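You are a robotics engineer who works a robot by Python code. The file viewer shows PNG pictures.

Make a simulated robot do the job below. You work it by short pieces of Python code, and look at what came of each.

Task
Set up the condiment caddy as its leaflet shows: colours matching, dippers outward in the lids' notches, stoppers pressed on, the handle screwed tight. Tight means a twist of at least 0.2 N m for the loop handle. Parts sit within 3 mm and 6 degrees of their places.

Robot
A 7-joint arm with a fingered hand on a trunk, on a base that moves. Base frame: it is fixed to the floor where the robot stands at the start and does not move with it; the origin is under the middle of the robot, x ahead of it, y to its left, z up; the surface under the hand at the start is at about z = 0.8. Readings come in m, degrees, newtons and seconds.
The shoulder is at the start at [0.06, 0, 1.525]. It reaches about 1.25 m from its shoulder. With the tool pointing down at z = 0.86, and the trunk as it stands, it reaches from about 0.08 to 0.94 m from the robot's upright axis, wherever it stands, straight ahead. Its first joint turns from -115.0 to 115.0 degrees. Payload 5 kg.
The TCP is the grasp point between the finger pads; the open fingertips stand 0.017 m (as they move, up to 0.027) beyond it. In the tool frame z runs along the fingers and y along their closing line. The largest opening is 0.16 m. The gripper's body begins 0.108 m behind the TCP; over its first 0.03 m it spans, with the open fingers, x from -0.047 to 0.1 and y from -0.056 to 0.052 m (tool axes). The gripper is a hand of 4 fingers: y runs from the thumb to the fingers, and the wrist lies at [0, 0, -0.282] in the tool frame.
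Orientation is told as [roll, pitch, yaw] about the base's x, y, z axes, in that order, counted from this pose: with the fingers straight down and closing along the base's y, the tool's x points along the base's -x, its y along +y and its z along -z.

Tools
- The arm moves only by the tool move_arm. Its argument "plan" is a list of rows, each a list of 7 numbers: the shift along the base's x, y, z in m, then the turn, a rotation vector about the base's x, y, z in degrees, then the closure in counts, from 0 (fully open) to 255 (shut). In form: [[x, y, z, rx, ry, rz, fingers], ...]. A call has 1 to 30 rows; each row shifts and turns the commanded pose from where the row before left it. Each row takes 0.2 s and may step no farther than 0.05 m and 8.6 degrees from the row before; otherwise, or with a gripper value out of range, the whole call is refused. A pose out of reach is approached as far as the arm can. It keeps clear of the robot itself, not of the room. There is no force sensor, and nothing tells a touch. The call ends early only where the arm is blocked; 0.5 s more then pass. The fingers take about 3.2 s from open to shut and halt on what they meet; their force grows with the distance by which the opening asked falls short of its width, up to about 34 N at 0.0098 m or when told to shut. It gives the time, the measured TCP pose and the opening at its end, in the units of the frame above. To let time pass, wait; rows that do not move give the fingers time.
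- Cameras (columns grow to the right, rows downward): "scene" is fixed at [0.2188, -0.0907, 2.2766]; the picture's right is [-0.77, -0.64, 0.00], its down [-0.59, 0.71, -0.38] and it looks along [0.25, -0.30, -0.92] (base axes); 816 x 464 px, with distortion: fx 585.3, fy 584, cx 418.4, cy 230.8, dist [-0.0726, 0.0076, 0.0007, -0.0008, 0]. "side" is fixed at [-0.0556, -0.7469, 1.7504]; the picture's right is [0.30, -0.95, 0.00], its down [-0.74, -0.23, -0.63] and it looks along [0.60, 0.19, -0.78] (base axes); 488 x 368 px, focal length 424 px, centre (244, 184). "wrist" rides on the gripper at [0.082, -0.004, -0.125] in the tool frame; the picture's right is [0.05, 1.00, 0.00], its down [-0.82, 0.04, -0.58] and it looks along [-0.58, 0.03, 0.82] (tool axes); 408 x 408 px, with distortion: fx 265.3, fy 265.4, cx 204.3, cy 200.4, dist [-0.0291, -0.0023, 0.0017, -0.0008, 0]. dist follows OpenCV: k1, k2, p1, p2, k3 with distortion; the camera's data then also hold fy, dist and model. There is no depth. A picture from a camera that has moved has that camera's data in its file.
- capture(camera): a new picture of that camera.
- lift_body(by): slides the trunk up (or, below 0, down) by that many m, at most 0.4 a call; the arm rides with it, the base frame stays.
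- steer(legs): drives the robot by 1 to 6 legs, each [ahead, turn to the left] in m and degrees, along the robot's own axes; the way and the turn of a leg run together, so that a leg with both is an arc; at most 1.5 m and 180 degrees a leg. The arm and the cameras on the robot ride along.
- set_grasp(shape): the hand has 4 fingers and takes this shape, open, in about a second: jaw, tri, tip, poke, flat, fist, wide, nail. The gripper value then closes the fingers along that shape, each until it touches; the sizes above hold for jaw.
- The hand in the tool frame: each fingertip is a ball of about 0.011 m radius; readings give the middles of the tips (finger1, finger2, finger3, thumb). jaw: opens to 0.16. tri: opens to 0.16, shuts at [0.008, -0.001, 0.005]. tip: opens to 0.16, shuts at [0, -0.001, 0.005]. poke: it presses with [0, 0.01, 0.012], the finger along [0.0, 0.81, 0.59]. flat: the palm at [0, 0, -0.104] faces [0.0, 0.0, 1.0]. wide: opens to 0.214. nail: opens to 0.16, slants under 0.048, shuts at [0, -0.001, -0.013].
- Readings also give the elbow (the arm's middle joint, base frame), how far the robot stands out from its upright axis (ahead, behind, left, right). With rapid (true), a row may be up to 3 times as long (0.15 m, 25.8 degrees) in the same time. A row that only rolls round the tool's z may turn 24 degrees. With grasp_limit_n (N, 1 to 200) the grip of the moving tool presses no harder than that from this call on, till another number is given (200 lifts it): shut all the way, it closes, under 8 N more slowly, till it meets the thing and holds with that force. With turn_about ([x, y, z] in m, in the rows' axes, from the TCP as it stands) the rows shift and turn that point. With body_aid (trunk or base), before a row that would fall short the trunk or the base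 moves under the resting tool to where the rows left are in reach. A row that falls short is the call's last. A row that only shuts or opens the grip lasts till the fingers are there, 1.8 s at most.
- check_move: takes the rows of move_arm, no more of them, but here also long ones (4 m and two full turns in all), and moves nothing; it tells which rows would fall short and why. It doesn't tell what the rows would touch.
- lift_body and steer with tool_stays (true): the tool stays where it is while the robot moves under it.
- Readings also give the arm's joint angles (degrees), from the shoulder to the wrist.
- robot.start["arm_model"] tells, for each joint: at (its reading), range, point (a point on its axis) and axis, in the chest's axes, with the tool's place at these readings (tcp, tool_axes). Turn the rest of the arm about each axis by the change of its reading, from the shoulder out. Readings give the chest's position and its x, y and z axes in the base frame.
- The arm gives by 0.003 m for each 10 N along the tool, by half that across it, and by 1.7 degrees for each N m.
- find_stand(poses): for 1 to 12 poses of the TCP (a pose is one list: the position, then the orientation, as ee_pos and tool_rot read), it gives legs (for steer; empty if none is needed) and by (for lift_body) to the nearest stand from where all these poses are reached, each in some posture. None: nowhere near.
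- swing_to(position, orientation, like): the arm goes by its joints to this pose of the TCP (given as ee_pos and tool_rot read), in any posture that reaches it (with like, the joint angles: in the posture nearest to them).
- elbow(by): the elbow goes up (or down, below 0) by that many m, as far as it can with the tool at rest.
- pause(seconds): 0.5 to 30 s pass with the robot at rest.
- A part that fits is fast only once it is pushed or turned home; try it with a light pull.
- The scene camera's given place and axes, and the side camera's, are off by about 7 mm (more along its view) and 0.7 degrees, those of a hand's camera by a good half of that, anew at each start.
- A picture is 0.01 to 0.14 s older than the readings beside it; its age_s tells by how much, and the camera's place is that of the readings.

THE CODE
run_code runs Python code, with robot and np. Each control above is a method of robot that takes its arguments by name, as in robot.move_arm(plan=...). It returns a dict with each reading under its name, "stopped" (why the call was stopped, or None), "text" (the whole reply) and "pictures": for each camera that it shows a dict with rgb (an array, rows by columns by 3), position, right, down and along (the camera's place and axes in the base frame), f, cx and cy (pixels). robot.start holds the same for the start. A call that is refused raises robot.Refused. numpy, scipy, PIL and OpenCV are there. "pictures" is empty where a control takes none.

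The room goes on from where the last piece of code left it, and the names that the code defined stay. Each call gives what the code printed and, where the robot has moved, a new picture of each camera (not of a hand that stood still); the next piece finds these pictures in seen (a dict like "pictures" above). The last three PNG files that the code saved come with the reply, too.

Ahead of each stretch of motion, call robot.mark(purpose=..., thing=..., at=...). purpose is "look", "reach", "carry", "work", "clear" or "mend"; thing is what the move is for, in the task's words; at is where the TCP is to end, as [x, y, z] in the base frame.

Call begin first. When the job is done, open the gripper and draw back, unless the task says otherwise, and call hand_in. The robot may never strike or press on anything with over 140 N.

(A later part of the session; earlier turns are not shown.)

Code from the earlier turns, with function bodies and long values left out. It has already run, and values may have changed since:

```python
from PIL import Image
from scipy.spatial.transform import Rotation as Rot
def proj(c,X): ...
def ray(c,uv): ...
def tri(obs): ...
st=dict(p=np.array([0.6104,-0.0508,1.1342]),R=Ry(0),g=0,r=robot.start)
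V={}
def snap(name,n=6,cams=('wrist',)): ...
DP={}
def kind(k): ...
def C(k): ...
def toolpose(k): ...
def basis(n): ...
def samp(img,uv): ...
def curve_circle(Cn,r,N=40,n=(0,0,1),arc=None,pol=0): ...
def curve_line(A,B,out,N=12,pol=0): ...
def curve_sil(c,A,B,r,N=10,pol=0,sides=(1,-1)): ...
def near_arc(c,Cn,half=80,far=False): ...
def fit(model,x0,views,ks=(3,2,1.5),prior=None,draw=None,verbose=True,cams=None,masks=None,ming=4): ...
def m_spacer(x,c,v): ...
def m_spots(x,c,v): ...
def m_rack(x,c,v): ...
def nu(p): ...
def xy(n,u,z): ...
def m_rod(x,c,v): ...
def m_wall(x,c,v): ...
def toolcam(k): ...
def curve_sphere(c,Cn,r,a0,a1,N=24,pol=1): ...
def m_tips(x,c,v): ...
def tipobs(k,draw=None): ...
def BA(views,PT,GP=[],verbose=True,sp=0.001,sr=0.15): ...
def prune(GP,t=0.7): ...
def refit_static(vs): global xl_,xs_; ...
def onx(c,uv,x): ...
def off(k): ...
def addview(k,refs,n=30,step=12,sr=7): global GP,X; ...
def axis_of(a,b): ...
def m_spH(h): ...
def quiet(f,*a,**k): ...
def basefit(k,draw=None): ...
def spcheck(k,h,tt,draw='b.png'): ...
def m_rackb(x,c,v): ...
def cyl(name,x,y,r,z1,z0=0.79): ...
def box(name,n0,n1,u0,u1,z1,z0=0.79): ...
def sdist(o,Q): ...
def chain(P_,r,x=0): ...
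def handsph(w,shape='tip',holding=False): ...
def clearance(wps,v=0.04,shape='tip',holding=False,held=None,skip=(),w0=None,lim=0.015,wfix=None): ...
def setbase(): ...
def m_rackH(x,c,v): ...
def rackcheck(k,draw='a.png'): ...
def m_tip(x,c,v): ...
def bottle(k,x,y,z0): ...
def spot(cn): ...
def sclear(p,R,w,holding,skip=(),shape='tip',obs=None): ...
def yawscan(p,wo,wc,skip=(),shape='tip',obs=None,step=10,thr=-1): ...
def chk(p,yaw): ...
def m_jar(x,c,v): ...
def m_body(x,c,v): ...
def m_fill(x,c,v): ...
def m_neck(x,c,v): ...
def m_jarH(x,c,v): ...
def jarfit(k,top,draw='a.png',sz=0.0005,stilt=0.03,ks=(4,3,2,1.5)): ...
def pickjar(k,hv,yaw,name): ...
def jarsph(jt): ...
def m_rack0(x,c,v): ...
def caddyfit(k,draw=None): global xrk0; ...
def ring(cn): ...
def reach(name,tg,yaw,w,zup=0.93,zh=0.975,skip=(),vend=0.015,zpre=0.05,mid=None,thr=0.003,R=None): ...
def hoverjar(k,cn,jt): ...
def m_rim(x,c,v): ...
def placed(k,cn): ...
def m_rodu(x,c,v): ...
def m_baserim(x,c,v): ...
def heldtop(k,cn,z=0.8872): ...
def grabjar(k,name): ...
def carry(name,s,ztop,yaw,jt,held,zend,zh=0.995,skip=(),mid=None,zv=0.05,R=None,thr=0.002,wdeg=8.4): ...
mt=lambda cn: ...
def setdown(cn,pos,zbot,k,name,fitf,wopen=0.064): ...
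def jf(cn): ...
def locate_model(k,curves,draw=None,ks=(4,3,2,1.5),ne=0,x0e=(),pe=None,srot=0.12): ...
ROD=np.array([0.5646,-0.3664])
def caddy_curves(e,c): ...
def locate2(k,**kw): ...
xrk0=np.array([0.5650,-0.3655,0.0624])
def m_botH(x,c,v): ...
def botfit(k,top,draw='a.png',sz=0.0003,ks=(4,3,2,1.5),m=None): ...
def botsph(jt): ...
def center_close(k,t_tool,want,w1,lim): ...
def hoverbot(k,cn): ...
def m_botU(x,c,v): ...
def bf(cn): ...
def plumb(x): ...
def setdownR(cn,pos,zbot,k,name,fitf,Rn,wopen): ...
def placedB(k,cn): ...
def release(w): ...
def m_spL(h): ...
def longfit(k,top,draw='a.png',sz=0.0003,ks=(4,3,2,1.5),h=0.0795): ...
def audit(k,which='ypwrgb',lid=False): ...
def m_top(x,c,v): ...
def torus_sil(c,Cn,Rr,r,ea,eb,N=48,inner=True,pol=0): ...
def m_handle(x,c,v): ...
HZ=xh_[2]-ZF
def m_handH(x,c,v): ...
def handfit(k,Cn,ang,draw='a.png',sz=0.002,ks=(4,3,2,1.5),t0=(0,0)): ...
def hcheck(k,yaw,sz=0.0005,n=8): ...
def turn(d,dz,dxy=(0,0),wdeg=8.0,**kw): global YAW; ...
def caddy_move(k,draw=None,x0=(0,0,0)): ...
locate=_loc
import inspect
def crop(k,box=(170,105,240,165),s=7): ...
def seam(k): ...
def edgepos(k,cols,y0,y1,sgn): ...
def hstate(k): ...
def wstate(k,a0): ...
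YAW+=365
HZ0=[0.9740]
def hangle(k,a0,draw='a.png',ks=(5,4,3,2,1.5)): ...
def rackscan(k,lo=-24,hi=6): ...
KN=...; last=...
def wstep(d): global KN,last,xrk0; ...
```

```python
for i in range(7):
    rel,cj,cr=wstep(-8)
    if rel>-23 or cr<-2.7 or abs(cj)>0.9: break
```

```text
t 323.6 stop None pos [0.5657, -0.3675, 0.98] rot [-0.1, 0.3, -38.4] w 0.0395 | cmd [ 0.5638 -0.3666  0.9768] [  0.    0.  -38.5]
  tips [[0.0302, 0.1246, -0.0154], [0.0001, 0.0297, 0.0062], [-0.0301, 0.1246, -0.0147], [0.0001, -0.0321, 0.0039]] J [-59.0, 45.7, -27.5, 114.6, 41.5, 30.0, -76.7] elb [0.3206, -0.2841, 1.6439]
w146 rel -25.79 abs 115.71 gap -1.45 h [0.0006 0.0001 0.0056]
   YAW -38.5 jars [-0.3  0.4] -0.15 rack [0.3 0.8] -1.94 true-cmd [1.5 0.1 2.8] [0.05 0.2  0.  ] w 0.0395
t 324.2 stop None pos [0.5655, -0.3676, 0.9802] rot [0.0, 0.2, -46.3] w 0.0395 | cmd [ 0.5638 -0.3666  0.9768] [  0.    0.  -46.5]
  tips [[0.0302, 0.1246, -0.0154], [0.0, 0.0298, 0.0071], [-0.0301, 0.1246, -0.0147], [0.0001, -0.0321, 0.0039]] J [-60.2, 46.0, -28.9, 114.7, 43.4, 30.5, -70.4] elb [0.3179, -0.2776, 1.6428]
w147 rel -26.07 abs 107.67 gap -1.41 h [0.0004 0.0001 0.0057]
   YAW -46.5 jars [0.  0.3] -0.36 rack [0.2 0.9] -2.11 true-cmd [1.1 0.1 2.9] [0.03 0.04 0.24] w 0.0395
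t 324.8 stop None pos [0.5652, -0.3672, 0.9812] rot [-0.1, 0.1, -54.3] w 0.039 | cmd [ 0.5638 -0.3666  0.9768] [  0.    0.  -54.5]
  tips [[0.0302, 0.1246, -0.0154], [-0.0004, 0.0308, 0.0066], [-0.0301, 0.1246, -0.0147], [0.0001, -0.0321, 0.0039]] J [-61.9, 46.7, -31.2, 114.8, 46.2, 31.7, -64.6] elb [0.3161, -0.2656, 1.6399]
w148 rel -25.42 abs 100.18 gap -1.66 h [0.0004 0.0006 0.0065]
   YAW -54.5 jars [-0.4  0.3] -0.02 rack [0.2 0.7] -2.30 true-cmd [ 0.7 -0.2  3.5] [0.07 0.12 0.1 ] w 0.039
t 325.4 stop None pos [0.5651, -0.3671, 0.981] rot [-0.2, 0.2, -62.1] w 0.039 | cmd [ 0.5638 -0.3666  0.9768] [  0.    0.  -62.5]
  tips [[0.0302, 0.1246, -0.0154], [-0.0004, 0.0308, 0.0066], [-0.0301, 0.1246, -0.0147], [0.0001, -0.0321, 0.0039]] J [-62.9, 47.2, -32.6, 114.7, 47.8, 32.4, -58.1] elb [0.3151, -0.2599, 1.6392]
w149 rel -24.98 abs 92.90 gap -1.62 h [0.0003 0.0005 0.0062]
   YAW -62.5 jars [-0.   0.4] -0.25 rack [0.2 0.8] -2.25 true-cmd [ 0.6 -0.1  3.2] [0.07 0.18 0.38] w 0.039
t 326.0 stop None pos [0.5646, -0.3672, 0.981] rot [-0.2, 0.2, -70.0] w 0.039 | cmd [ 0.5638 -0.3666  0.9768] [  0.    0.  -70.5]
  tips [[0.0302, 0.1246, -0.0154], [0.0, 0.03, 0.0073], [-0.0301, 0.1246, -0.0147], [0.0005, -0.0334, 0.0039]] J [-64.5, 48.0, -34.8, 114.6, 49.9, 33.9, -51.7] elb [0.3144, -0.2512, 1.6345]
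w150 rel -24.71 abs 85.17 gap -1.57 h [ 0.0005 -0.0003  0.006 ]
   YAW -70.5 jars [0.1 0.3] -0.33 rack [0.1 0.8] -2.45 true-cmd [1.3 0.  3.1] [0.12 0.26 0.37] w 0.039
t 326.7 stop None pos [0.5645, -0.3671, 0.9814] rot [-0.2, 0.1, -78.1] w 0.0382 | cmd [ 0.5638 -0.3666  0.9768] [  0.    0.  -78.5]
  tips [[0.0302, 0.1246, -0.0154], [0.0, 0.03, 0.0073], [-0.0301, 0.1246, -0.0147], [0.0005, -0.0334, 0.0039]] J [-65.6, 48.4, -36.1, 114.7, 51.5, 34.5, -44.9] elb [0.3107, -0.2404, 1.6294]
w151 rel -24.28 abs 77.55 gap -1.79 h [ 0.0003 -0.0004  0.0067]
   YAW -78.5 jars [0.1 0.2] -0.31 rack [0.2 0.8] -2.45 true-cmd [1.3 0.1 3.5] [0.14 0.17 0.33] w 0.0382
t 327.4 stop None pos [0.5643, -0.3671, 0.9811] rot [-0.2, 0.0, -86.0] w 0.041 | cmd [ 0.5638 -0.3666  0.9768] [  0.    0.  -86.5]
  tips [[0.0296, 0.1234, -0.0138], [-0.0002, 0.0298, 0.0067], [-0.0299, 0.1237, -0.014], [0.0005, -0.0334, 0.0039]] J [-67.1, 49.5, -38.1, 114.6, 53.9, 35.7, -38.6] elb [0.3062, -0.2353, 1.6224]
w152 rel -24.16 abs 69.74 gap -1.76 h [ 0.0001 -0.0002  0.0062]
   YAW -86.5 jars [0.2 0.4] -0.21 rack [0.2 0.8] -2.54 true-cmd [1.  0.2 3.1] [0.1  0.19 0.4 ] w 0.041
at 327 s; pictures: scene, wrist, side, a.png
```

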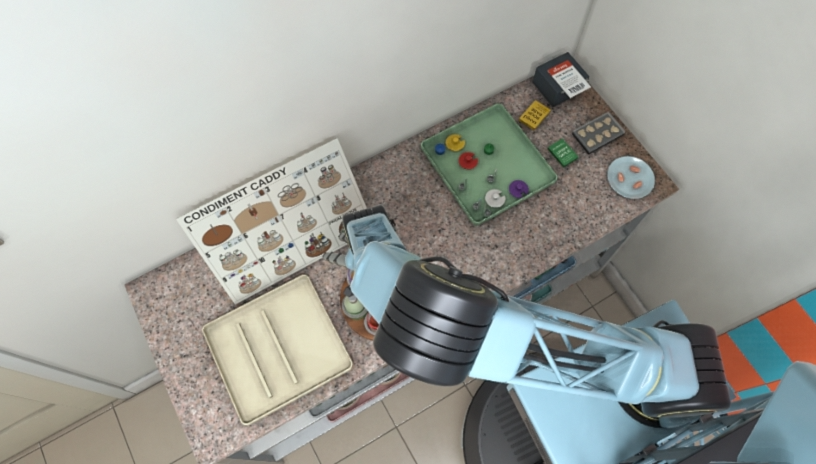

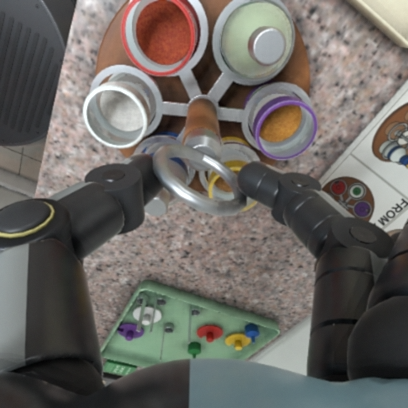

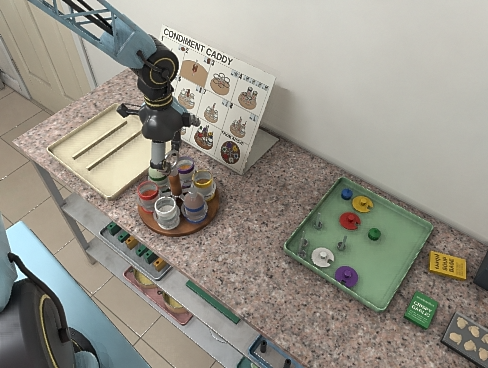

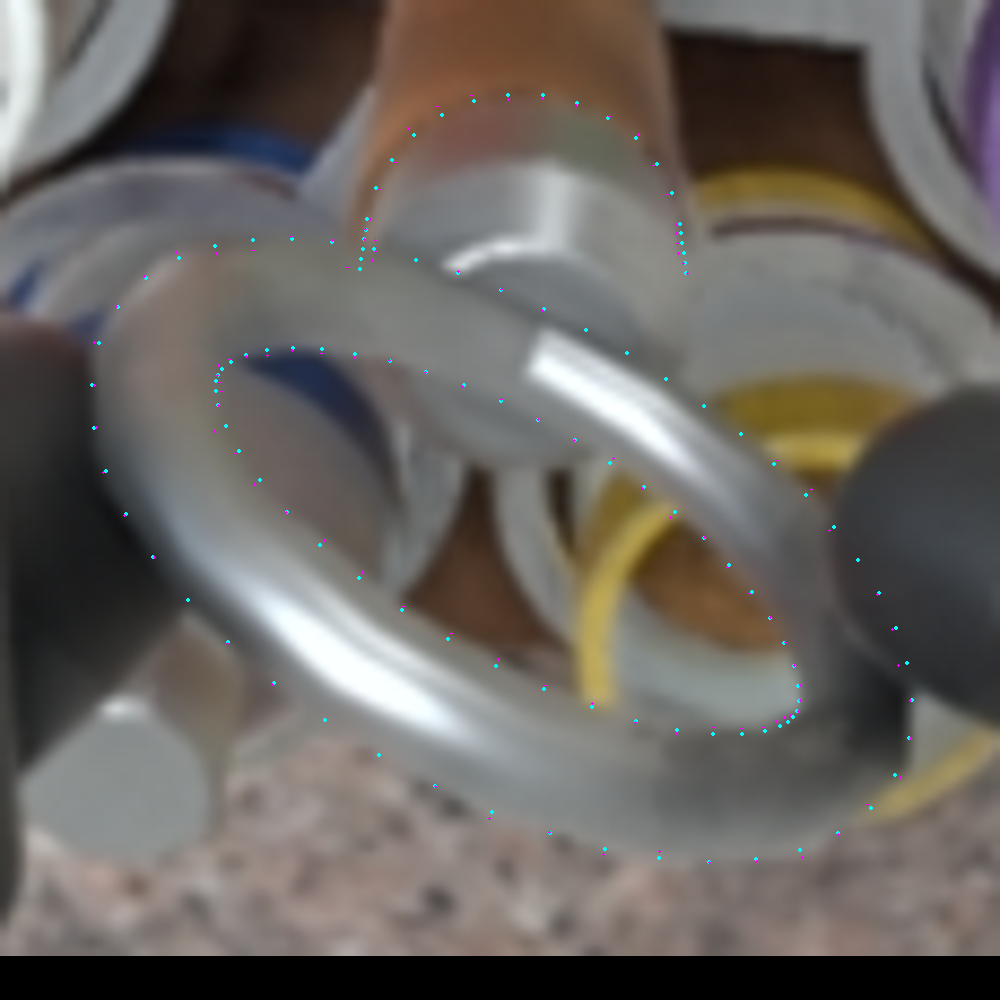

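```python
for i in range(3):
    rel,cj,cr=wstep(-8)
    if rel>-21 or cr<-3.1 or abs(cj)>1.0: break
```

```text
t 328.1 stop None pos [0.5641, -0.3669, 0.9813] rot [-0.2, 0.1, -93.9] w 0.0403 | cmd [ 0.5638 -0.3666  0.9768] [  0.    0.  -94.5]
  tips [[0.0303, 0.1086, -0.003], [-0.0002, 0.0298, 0.0067], [-0.0302, 0.1063, -0.0018], [0.0005, -0.0334, 0.0039]] J [-68.1, 50.0, -39.4, 114.7, 55.2, 36.5, -31.7] elb [0.3056, -0.2247, 1.6209]
w153 rel -24.06 abs 61.98 gap -2.16 h [-0.0001  0.      0.0069]
   YAW -94.5 jars [0.1 0.6] -0.27 rack [0.1 0.9] -2.63 true-cmd [0.7 0.4 3.4] [0.08 0.16 0.54] w 0.0403
t 328.8 stop None pos [0.5639, -0.3672, 0.9797] rot [-0.2, 0.0, -102.0] w 0.0398 | cmd [ 0.5638 -0.3666  0.9768] [   0.     0.  -102.5]
  tips [[0.0301, 0.1006, 0.0021], [-0.0002, 0.0298, 0.0067], [-0.0298, 0.0998, 0.0024], [0.0005, -0.0334, 0.0039]] J [-69.0, 50.6, -40.7, 114.8, 56.5, 37.2, -24.7] elb [0.307, -0.2177, 1.615]
w154 rel -24.24 abs 53.83 gap -1.91 h [-0.0001  0.0006  0.0067]
   YAW -102.5 jars [0.1 0.4] -0.22 rack [0.2 0.8] -2.69 true-cmd [0.4 0.6 3.4] [0.03 0.13 0.57] w 0.0398
t 329.5 stop None pos [0.5642, -0.3673, 0.9797] rot [-0.2, -0.1, -109.8] w 0.0407 | cmd [ 0.5638 -0.3666  0.9768] [   0.     0.  -110.5]
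  tips [[0.03, 0.1056, -0.0005], [-0.0002, 0.0298, 0.0067], [-0.0299, 0.1049, -0.001], [0.0005, -0.0334, 0.0039]] J [-70.3, 51.4, -42.4, 114.7, 58.2, 38.4, -17.9] elb [0.306, -0.2119, 1.6117]
w155 rel -23.43 abs 46.59 gap -2.34 h [-0.0002  0.0002  0.0071]
   YAW -110.5 jars [0.1 0.4] -0.22 rack [0.2 0.9] -2.78 true-cmd [0.7 0.6 3.5] [0.04 0.1  0.52] w 0.0407
at 329 s; pictures: scene, wrist, side, a.png
```

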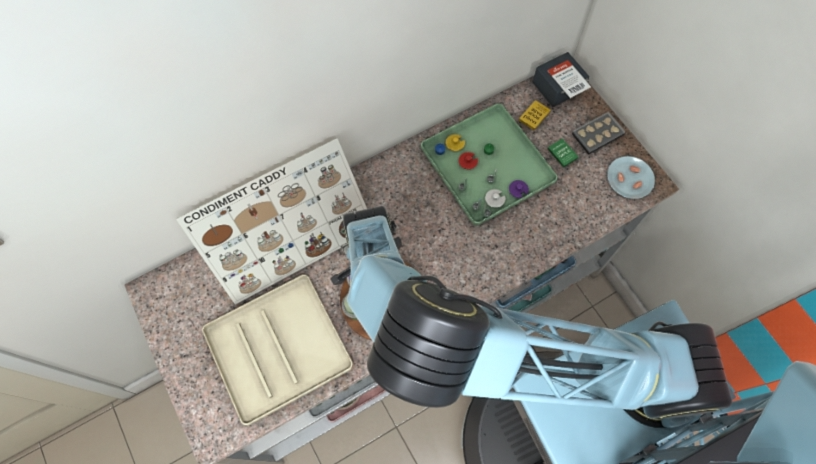

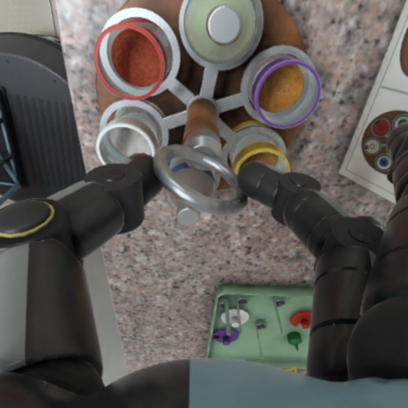

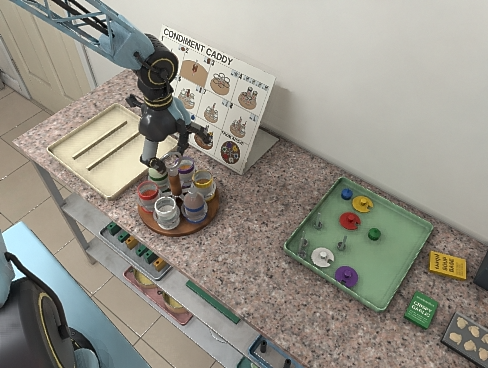

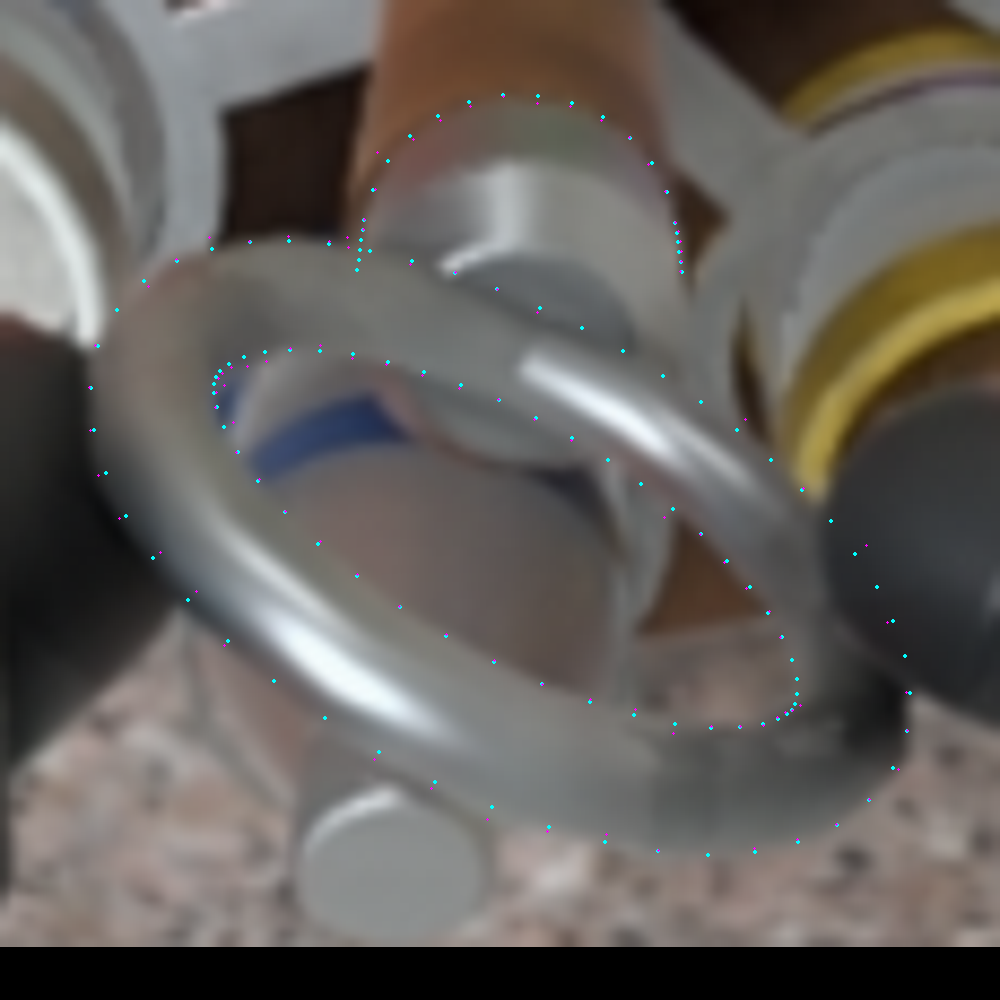

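```python
for i in range(4):
    rel,cj,cr=wstep(-8)
    if rel>-20 or cr<-3.4 or abs(cj)>1.0: break
```

```text
t 330.2 stop None pos [0.5639, -0.3671, 0.9795] rot [-0.2, 0.0, -117.7] w 0.0401 | cmd [ 0.5638 -0.3666  0.9768] [   0.     0.  -118.5]
  tips [[0.0303, 0.0973, 0.0031], [-0.0002, 0.0298, 0.0067], [-0.0306, 0.0975, 0.0032], [0.0005, -0.0334, 0.0039]] J [-71.5, 52.3, -44.0, 114.7, 60.1, 39.6, -11.2] elb [0.3015, -0.2009, 1.6057]
w156 rel -23.42 abs 38.67 gap -2.05 h [-0.0001  0.0006  0.0067]
   YAW -118.5 jars [0.2 0.3] -0.31 rack [0.2 1. ] -2.81 true-cmd [0.4 0.8 3.3] [0.1  0.14 0.59] w 0.0401
t 330.9 stop None pos [0.5641, -0.367, 0.9797] rot [-0.2, 0.1, -125.4] w 0.0406 | cmd [ 0.5638 -0.3666  0.9768] [   0.     0.  -126.5]
  tips [[0.0299, 0.1046, -0.0003], [-0.0001, 0.031, 0.0062], [-0.0301, 0.1034, -0.0004], [0.0002, -0.0341, 0.0038]] J [-72.2, 52.9, -45.0, 114.8, 61.1, 40.4, -4.2] elb [0.301, -0.1937, 1.6014]
w157 rel -22.75 abs 31.64 gap -2.20 h [-0.0003  0.0005  0.007 ]
   YAW -126.5 jars [0.2 0.2] -0.37 rack [0.2 0.9] -2.79 true-cmd [0.5 0.9 3.5] [0.14 0.1  0.89] w 0.0406
t 331.6 stop None pos [0.5631, -0.3664, 0.9803] rot [-0.2, 0.0, -133.5] w 0.0407 | cmd [ 0.5638 -0.3666  0.9768] [   0.     0.  -134.5]
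  tips [[0.0301, 0.0999, 0.0026], [-0.0001, 0.031, 0.0062], [-0.0301, 0.1002, 0.0024], [-0.0003, -0.0327, 0.0035]] J [-73.5, 53.9, -46.9, 114.8, 62.9, 41.7, 2.6] elb [0.2957, -0.1863, 1.5932]
w158 rel -22.11 abs 24.32 gap -2.15 h [-0.0004  0.0009  0.0069]
   YAW -134.5 jars [-0.5  0.3] -0.92 rack [0.3 0.9] -2.81 true-cmd [0.4 1.3 3.4] [0.13 0.05 0.93] w 0.0407
t 332.3 stop None pos [0.5632, -0.3661, 0.9805] rot [-0.2, 0.1, -141.6] w 0.0404 | cmd [ 0.5638 -0.3666  0.9768] [   0.     0.  -142.5]
  tips [[0.0304, 0.0977, 0.0032], [0.0004, 0.0308, 0.0077], [-0.03, 0.0994, 0.0039], [-0.0003, -0.0327, 0.0035]] J [-74.2, 54.4, -47.9, 114.9, 63.8, 42.4, 10.1] elb [0.2968, -0.1806, 1.5902]
w159 rel -21.39 abs 16.98 gap -2.05 h [-0.0004  0.0012  0.0072]
   YAW -142.5 jars [0.1 0.4] -0.63 rack [0.3 0.9] -2.85 true-cmd [0.5 1.6 3.8] [ 0.15 -0.01  0.87] w 0.0404
at 332 s; pictures: scene, wrist, side, a.png
```

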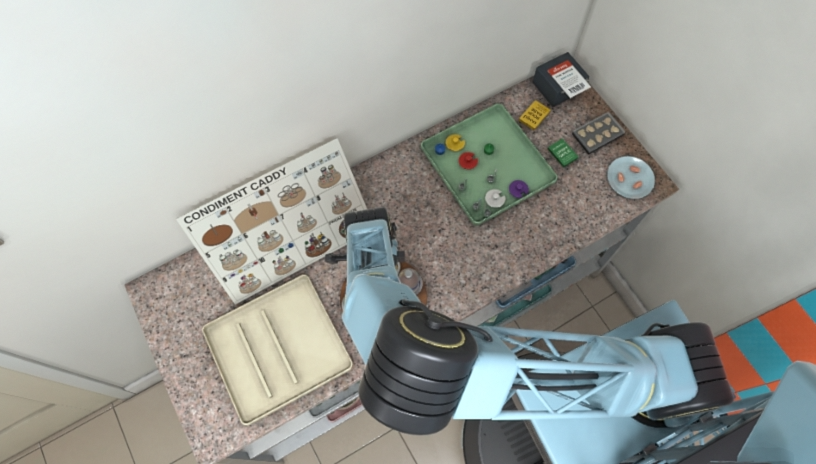

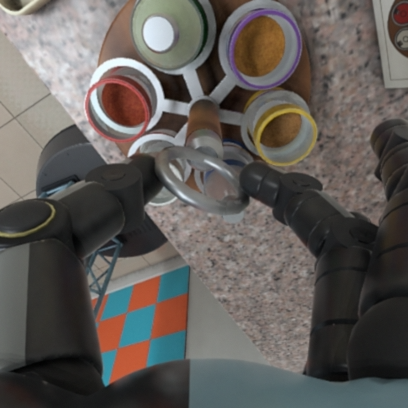

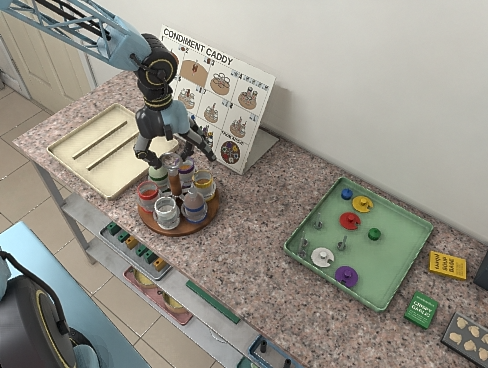

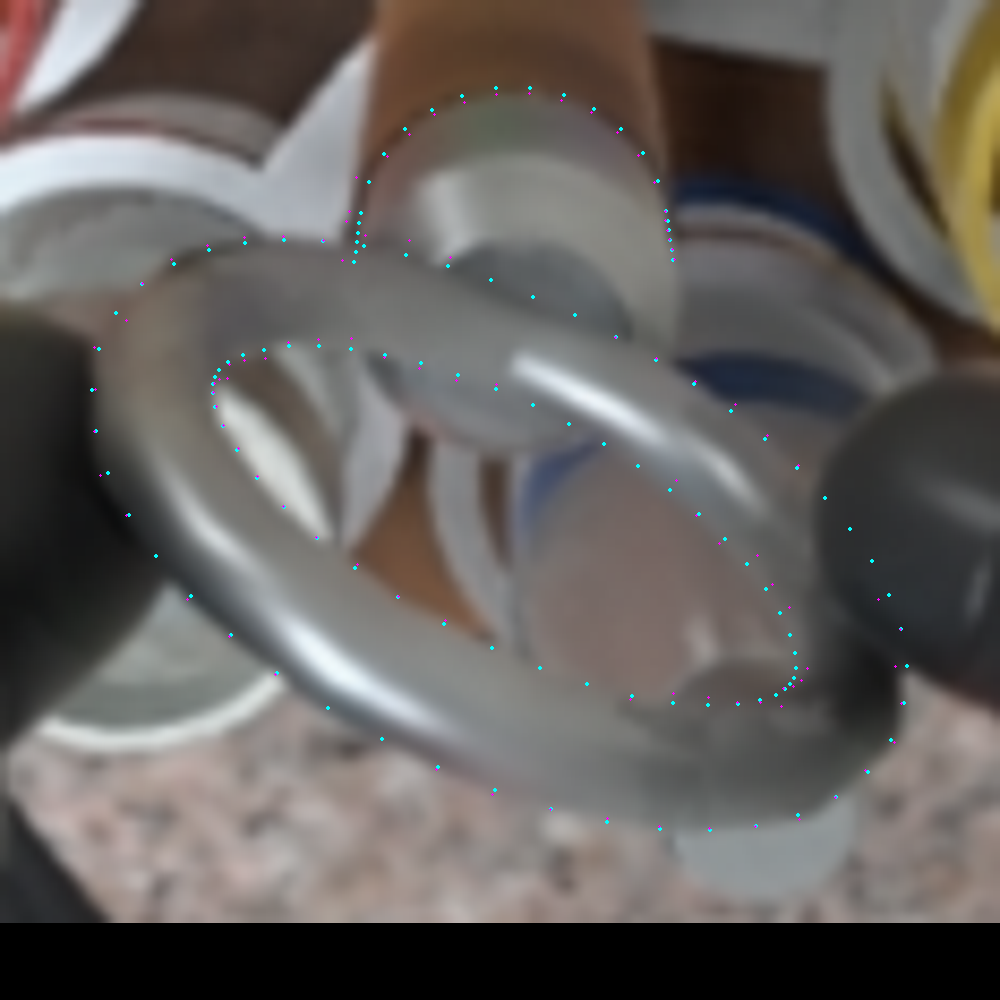

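```python
def cr(k,box,s,rot=0):
    im=Image.fromarray(V[k]['rgb']).crop(box); im=im.resize((int(im.width*s),int(im.height*s)),Image.LANCZOS); return im.rotate(rot)
cr('w145',(165,222,325,362),7,180).save('a.png')
for k in ['w18','w19','w20','w21','w22','w24','w25','w30','w31','w34','w35','w38','w39','w43','w44','w50','w51']:
    p,R=toolpose(k); print(k,p.round(3),np.round(V[k]['rot'],0),k in DP)
T=[np.array(Image.fromarray(V[k]['rgb'])) for k in ['w18','w19','w20','w21','w24','w30','w34','w38','w43','w44','w39','w25']]
Image.fromarray(np.vstack([np.hstack(T[i:i+4]) for i in (0,4,8)])).save('b.png')
```

```text
w18 [ 0.431 -0.739  1.02 ] [  0.   0. -15.] True
w19 [ 0.431 -0.738  1.02 ] [  0.   0. -15.] True
w20 [ 0.454 -0.913  0.916] [ 0.  0. -5.] True
w21 [ 0.455 -0.914  0.865] [ 0.  0. -5.] True
w22 [ 0.604 -0.427  0.92 ] [ -0.   0. -40.] True
w24 [ 0.584 -0.963  0.866] [   0.    0. -180.] False
w25 [ 0.585 -0.963  0.865] [   0.    0. -180.] True
w30 [ 0.652 -0.989  0.868] [  0.  -0. 107.] True
w31 [ 0.492 -0.367  0.921] [  0.  -0. 150.] True
w34 [ 0.52  -0.939  0.865] [ 0.  0. 88.] True
w35 [ 0.526 -0.304  0.916] [-0. -0. 85.] True
w38 [ 0.546 -0.871  0.903] [ 0. -0. 88.] True
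w39 [ 0.546 -0.872  0.904] [ 0.  0. 88.] True
w43 [ 0.676 -0.921  0.905] [  0.   0. -15.] True
w44 [ 0.676 -0.923  0.905] [  0.   0. -15.] True
w50 [ 0.658 -0.202  0.879] [-0.  0. -0.] True
w51 [ 0.658 -0.201  0.88 ] [-0.  0. -0.] True
at 332 s; pictures: a.png, b.png
```

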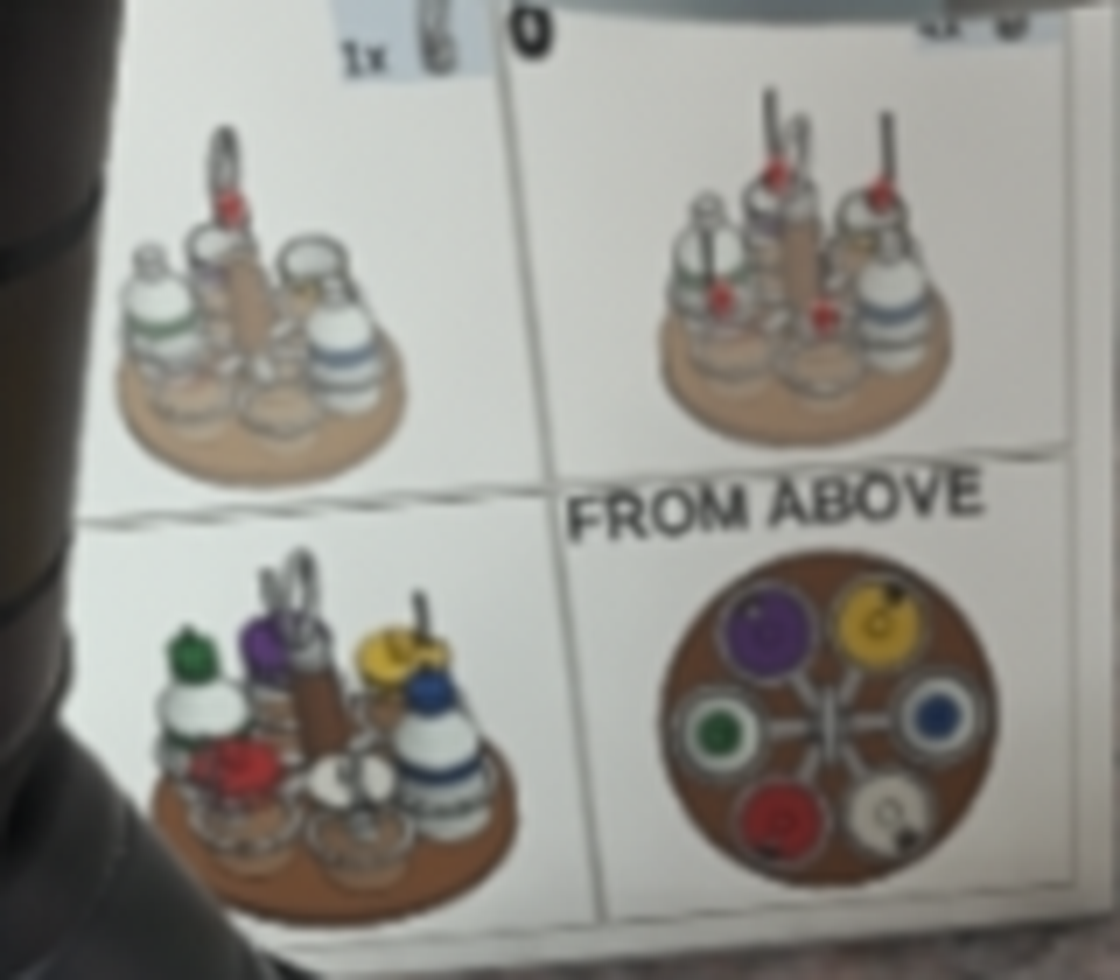

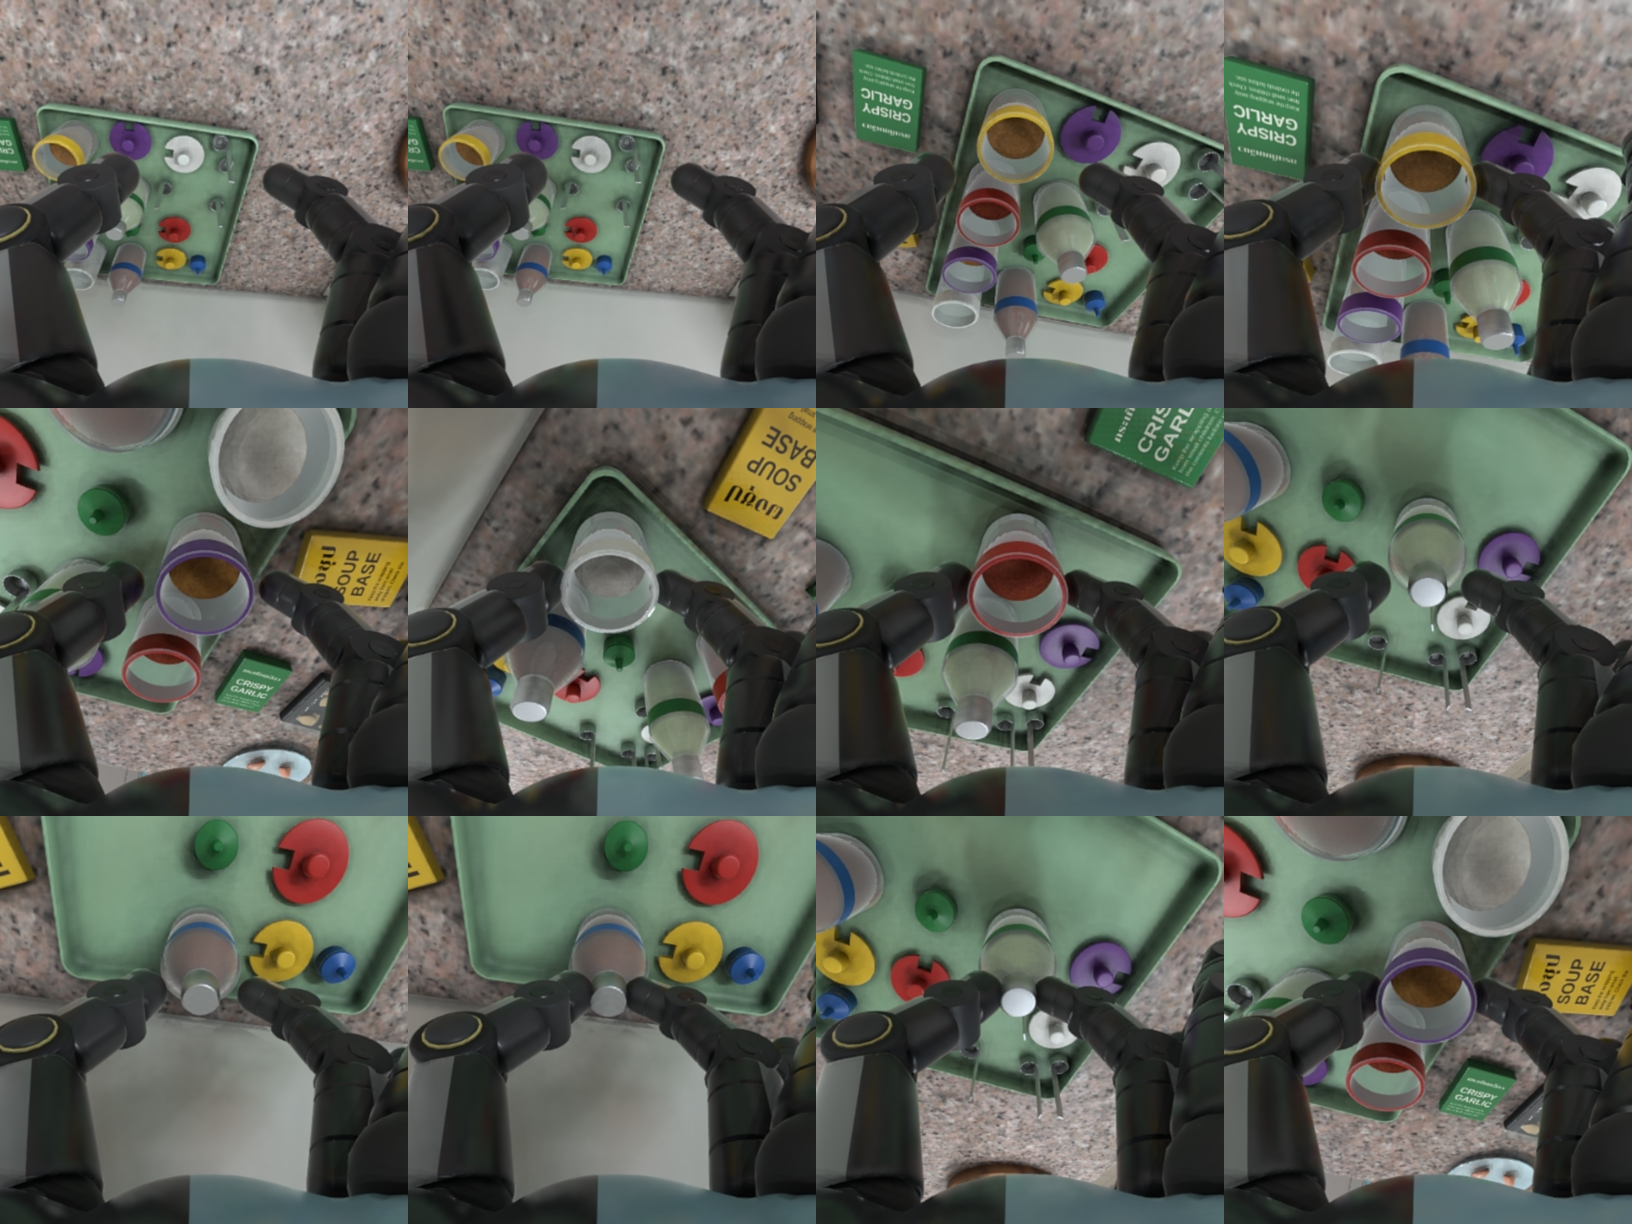

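```python
snap('w159',cams=('side','scene'))
def zoomat(k,P,half,T=500):
    uv=proj(C(k),np.array([P]))[0]; b=(uv[0]-half,uv[1]-half,uv[0]+half,uv[1]+half)
    return np.array(Image.fromarray(V[k]['rgb']).transform((T,T),Image.EXTENT,b,Image.BICUBIC))
P=[0.545,-0.76,0.84]
T=[zoomat(k,P,h) for k,h in [('w18',55),('w20',65),('w38',60),('w111',40),('w152',40),('w155',40),('w159_side',36),('w159_scene',30),('w34',55)]]
Image.fromarray(np.vstack([np.hstack(T[i:i+3]) for i in (0,3,6)])).save('a.png')
```

```text
at 332 s; pictures: a.png
```

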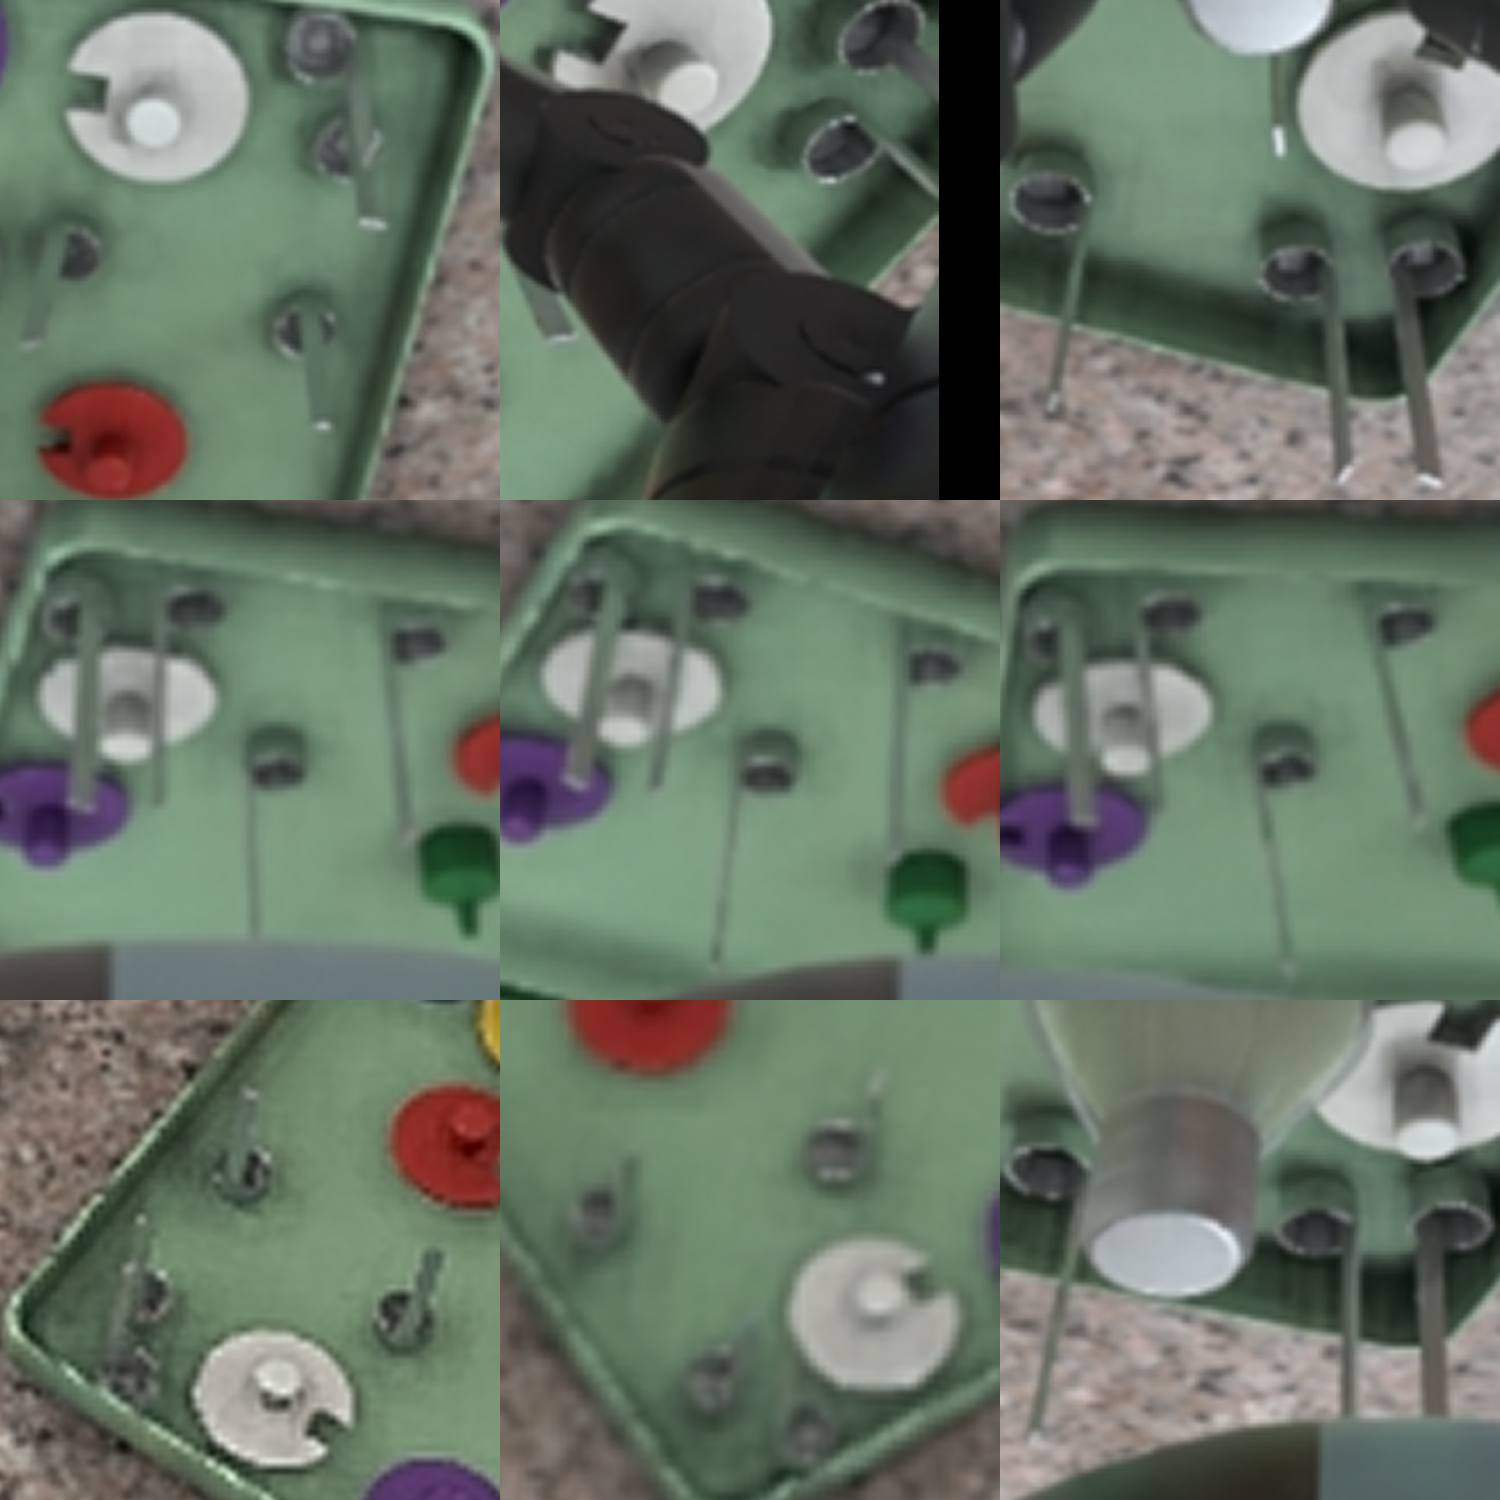

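```python
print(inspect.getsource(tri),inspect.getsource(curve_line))
HALF={'w18':(55,0,0),'w38':(60,1000,0),'w111':(40,0,500),'w152':(40,500,500),'w155':(40,1000,500),'w159_side':(36,0,1000),'w34':(55,1000,1000),'w20':(65,500,0)}
def t2px(k,xy):
    h,ox,oy=HALF[k]; uv=proj(C(k),np.array([P]))[0]; return uv-h+(np.array(xy)-[ox,oy])*2*h/500
def tri2(d):
    A=np.zeros((3,3)); b=np.zeros(3); L=[]
    for k,uv in d.items():
        c=C(k); r=np.ravel(ray(c,np.array(uv))); r=r/np.linalg.norm(r); w=1/np.linalg.norm(c['position']-np.array(P))**2*(1 if kind(k)=='w' else 2.5); M=(np.eye(3)-np.outer(r,r))*w; A+=M; b+=M@c['position']
    X=np.linalg.solve(A,b); return X,{k:np.round(np.ravel(proj(C(k),X[None]))-uv,1).tolist() for k,uv in d.items()}
tops={'A':{'w18':(322,427),'w38':(1053,405),'w111':(408,838),'w155':(1419,817),'w159_side':(250,1096)},
'B':{'w18':(372,223),'w38':(1346,476),'w111':(157,803),'w155':(1157,808),'w159_side':(142,1222)},
'C':{'w18':(372,152),'w38':(1429,481),'w111':(82,807),'w155':(1083,822),'w159_side':(133,1268)},
'D':{'w18':(32,345),'w38':(1279,141),'w155':(1290,970),'w152':(716,963),'w159_side':(434,1255)}}
cups={'A':{'w18':(303,330),'w38':(1050,200),'w111':(418,642),'w155':(1406,624),'w159_side':(245,1170)},
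'B':{'w18':(345,150),'w38':(1293,273),'w111':(195,608),'w155':(1172,612),'w20':(840,150)},
'C':{'w18':(320,47),'w38':(1428,267),'w20':(880,35),'w34':(1452,1225)},
'D':{'w18':(72,253),'w111':(277,768),'w155':(1287,767),'w159_side':(402,1312)}}
DI={}
for n in 'ABCD':
    t,e=tri2({k:t2px(k,v) for k,v in tops[n].items()}); c_,e2=tri2({k:t2px(k,v) for k,v in cups[n].items()})
    d=t[:2]-c_[:2]; print(n,'top',t.round(4),e); print('   cup',c_.round(4),e2,'| off %.4f ang %.1f'%(np.linalg.norm(d),np.degrees(np.arctan2(d[1],d[0])))); DI[n]=(t,c_)
```

```text
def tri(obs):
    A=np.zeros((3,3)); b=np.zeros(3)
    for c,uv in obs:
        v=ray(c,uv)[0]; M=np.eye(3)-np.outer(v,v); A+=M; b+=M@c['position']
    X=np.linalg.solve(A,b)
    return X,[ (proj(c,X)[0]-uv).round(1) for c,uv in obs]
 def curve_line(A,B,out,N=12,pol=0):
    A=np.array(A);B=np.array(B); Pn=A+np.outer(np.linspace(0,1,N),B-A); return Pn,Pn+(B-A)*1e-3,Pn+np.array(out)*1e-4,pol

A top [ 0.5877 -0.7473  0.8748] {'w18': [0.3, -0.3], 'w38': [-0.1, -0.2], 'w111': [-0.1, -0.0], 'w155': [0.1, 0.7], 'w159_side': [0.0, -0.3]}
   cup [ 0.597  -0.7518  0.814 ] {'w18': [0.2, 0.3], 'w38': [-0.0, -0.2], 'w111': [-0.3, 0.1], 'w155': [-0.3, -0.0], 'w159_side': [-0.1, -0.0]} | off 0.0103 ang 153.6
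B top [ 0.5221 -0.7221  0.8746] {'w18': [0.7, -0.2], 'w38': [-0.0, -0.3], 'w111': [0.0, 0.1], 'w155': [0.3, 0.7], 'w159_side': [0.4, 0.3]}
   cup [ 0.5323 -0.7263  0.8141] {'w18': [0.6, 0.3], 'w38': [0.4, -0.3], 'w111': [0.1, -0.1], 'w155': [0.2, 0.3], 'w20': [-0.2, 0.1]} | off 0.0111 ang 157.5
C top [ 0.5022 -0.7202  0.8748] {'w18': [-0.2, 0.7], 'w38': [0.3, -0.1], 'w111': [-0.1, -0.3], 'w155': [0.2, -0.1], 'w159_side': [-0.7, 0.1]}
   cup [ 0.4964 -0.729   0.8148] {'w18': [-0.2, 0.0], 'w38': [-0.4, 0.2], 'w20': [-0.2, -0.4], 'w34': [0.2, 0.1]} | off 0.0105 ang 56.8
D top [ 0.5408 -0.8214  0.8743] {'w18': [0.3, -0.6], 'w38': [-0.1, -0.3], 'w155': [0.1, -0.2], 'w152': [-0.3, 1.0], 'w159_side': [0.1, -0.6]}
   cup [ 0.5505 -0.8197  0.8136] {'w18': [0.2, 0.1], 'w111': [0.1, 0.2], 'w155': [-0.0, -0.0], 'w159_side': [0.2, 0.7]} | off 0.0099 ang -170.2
at 332 s; pictures: none, as the robot has not moved
```

```python
T=[zoomat('w43',[0.6359,-0.8301,0.815],55,750),zoomat('w43',[0.7012,-0.8557,0.815],45,750),zoomat('w38',[0.4713,-0.8453,0.815],42,750),zoomat('w20',[0.4713,-0.8453,0.815],42,750)]
Image.fromarray(np.vstack([np.hstack(T[i:i+2]) for i in (0,2)])).save('a.png')
# views that contain the leaflet's from-above panel
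c=C('w145'); 
Pl=[]
for k,uv in [('w145',(206,259)),('w71',(142,249)),('w139',(83,262))][:2]: Pl.append((C(k),np.array(uv,float)))
X,e=tri(Pl); print(X,e)
cand=[]
for k in V:
    if kind(k)!='w': continue
    c=C(k); d=X-c['position']; 
    if d@c['along']<0.6*np.linalg.norm(d): continue
    uv=proj(c,X[None])[0]
    if 25<uv[0]<383 and 25<uv[1]<335: cand.append((round(float(np.linalg.norm(d)),3),k,uv.round(0)))
cand.sort(key=lambda t:t[0]); print(cand[:30])
T=[zoomat(k,X,265*0.04/d,300) for d,k,uv in cand[:25]]
Image.fromarray(np.vstack([np.hstack(T[i:i+5]) for i in range(0,25,5)])).save('b.png')
```

```text
[ 0.7496 -0.4573  0.8443] [array([-0. , -0.3]), array([-0.1,  0.3])]
[(0.273, 'w23', array([268., 283.])), (0.299, 'w22', array([261., 254.])), (0.33, 'w57', array([ 44., 246.])), (0.331, 'w56', array([ 44., 244.])), (0.352, 'w46', array([111., 286.])), (0.352, 'w47', array([111., 287.])), (0.352, 'w48', array([110., 286.])), (0.352, 'w49', array([109., 286.])), (0.355, 'w154', array([378., 168.])), (0.356, 'w104', array([ 30., 172.])), (0.356, 'w111', array([370., 177.])), (0.357, 'w135', array([ 31., 173.])), (0.358, 'w15', array([196., 281.])), (0.36, 'w75', array([359., 190.])), (0.361, 'w7', array([186., 273.])), (0.361, 'w136', array([ 43., 187.])), (0.361, 'w153', array([361., 188.])), (0.364, 'w137', array([ 58., 201.])), (0.365, 'w14', array([196., 275.])), (0.366, 'w152', array([343., 205.])), (0.368, 'w138', array([ 72., 213.])), (0.369, 'w105', array([ 77., 217.])), (0.369, 'w110', array([326., 218.])), (0.37, 'w6', array([186., 264.])), (0.37, 'w151', array([324., 219.])), (0.371, 'w13', array([197., 269.])), (0.372, 'w139', array([ 85., 223.])), (0.373, 'w74', array([307., 230.])), (0.374, 'w150', array([305., 232.])), (0.375, 'w45', array([119., 265.]))]
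at 332 s; pictures: a.png, b.png
```

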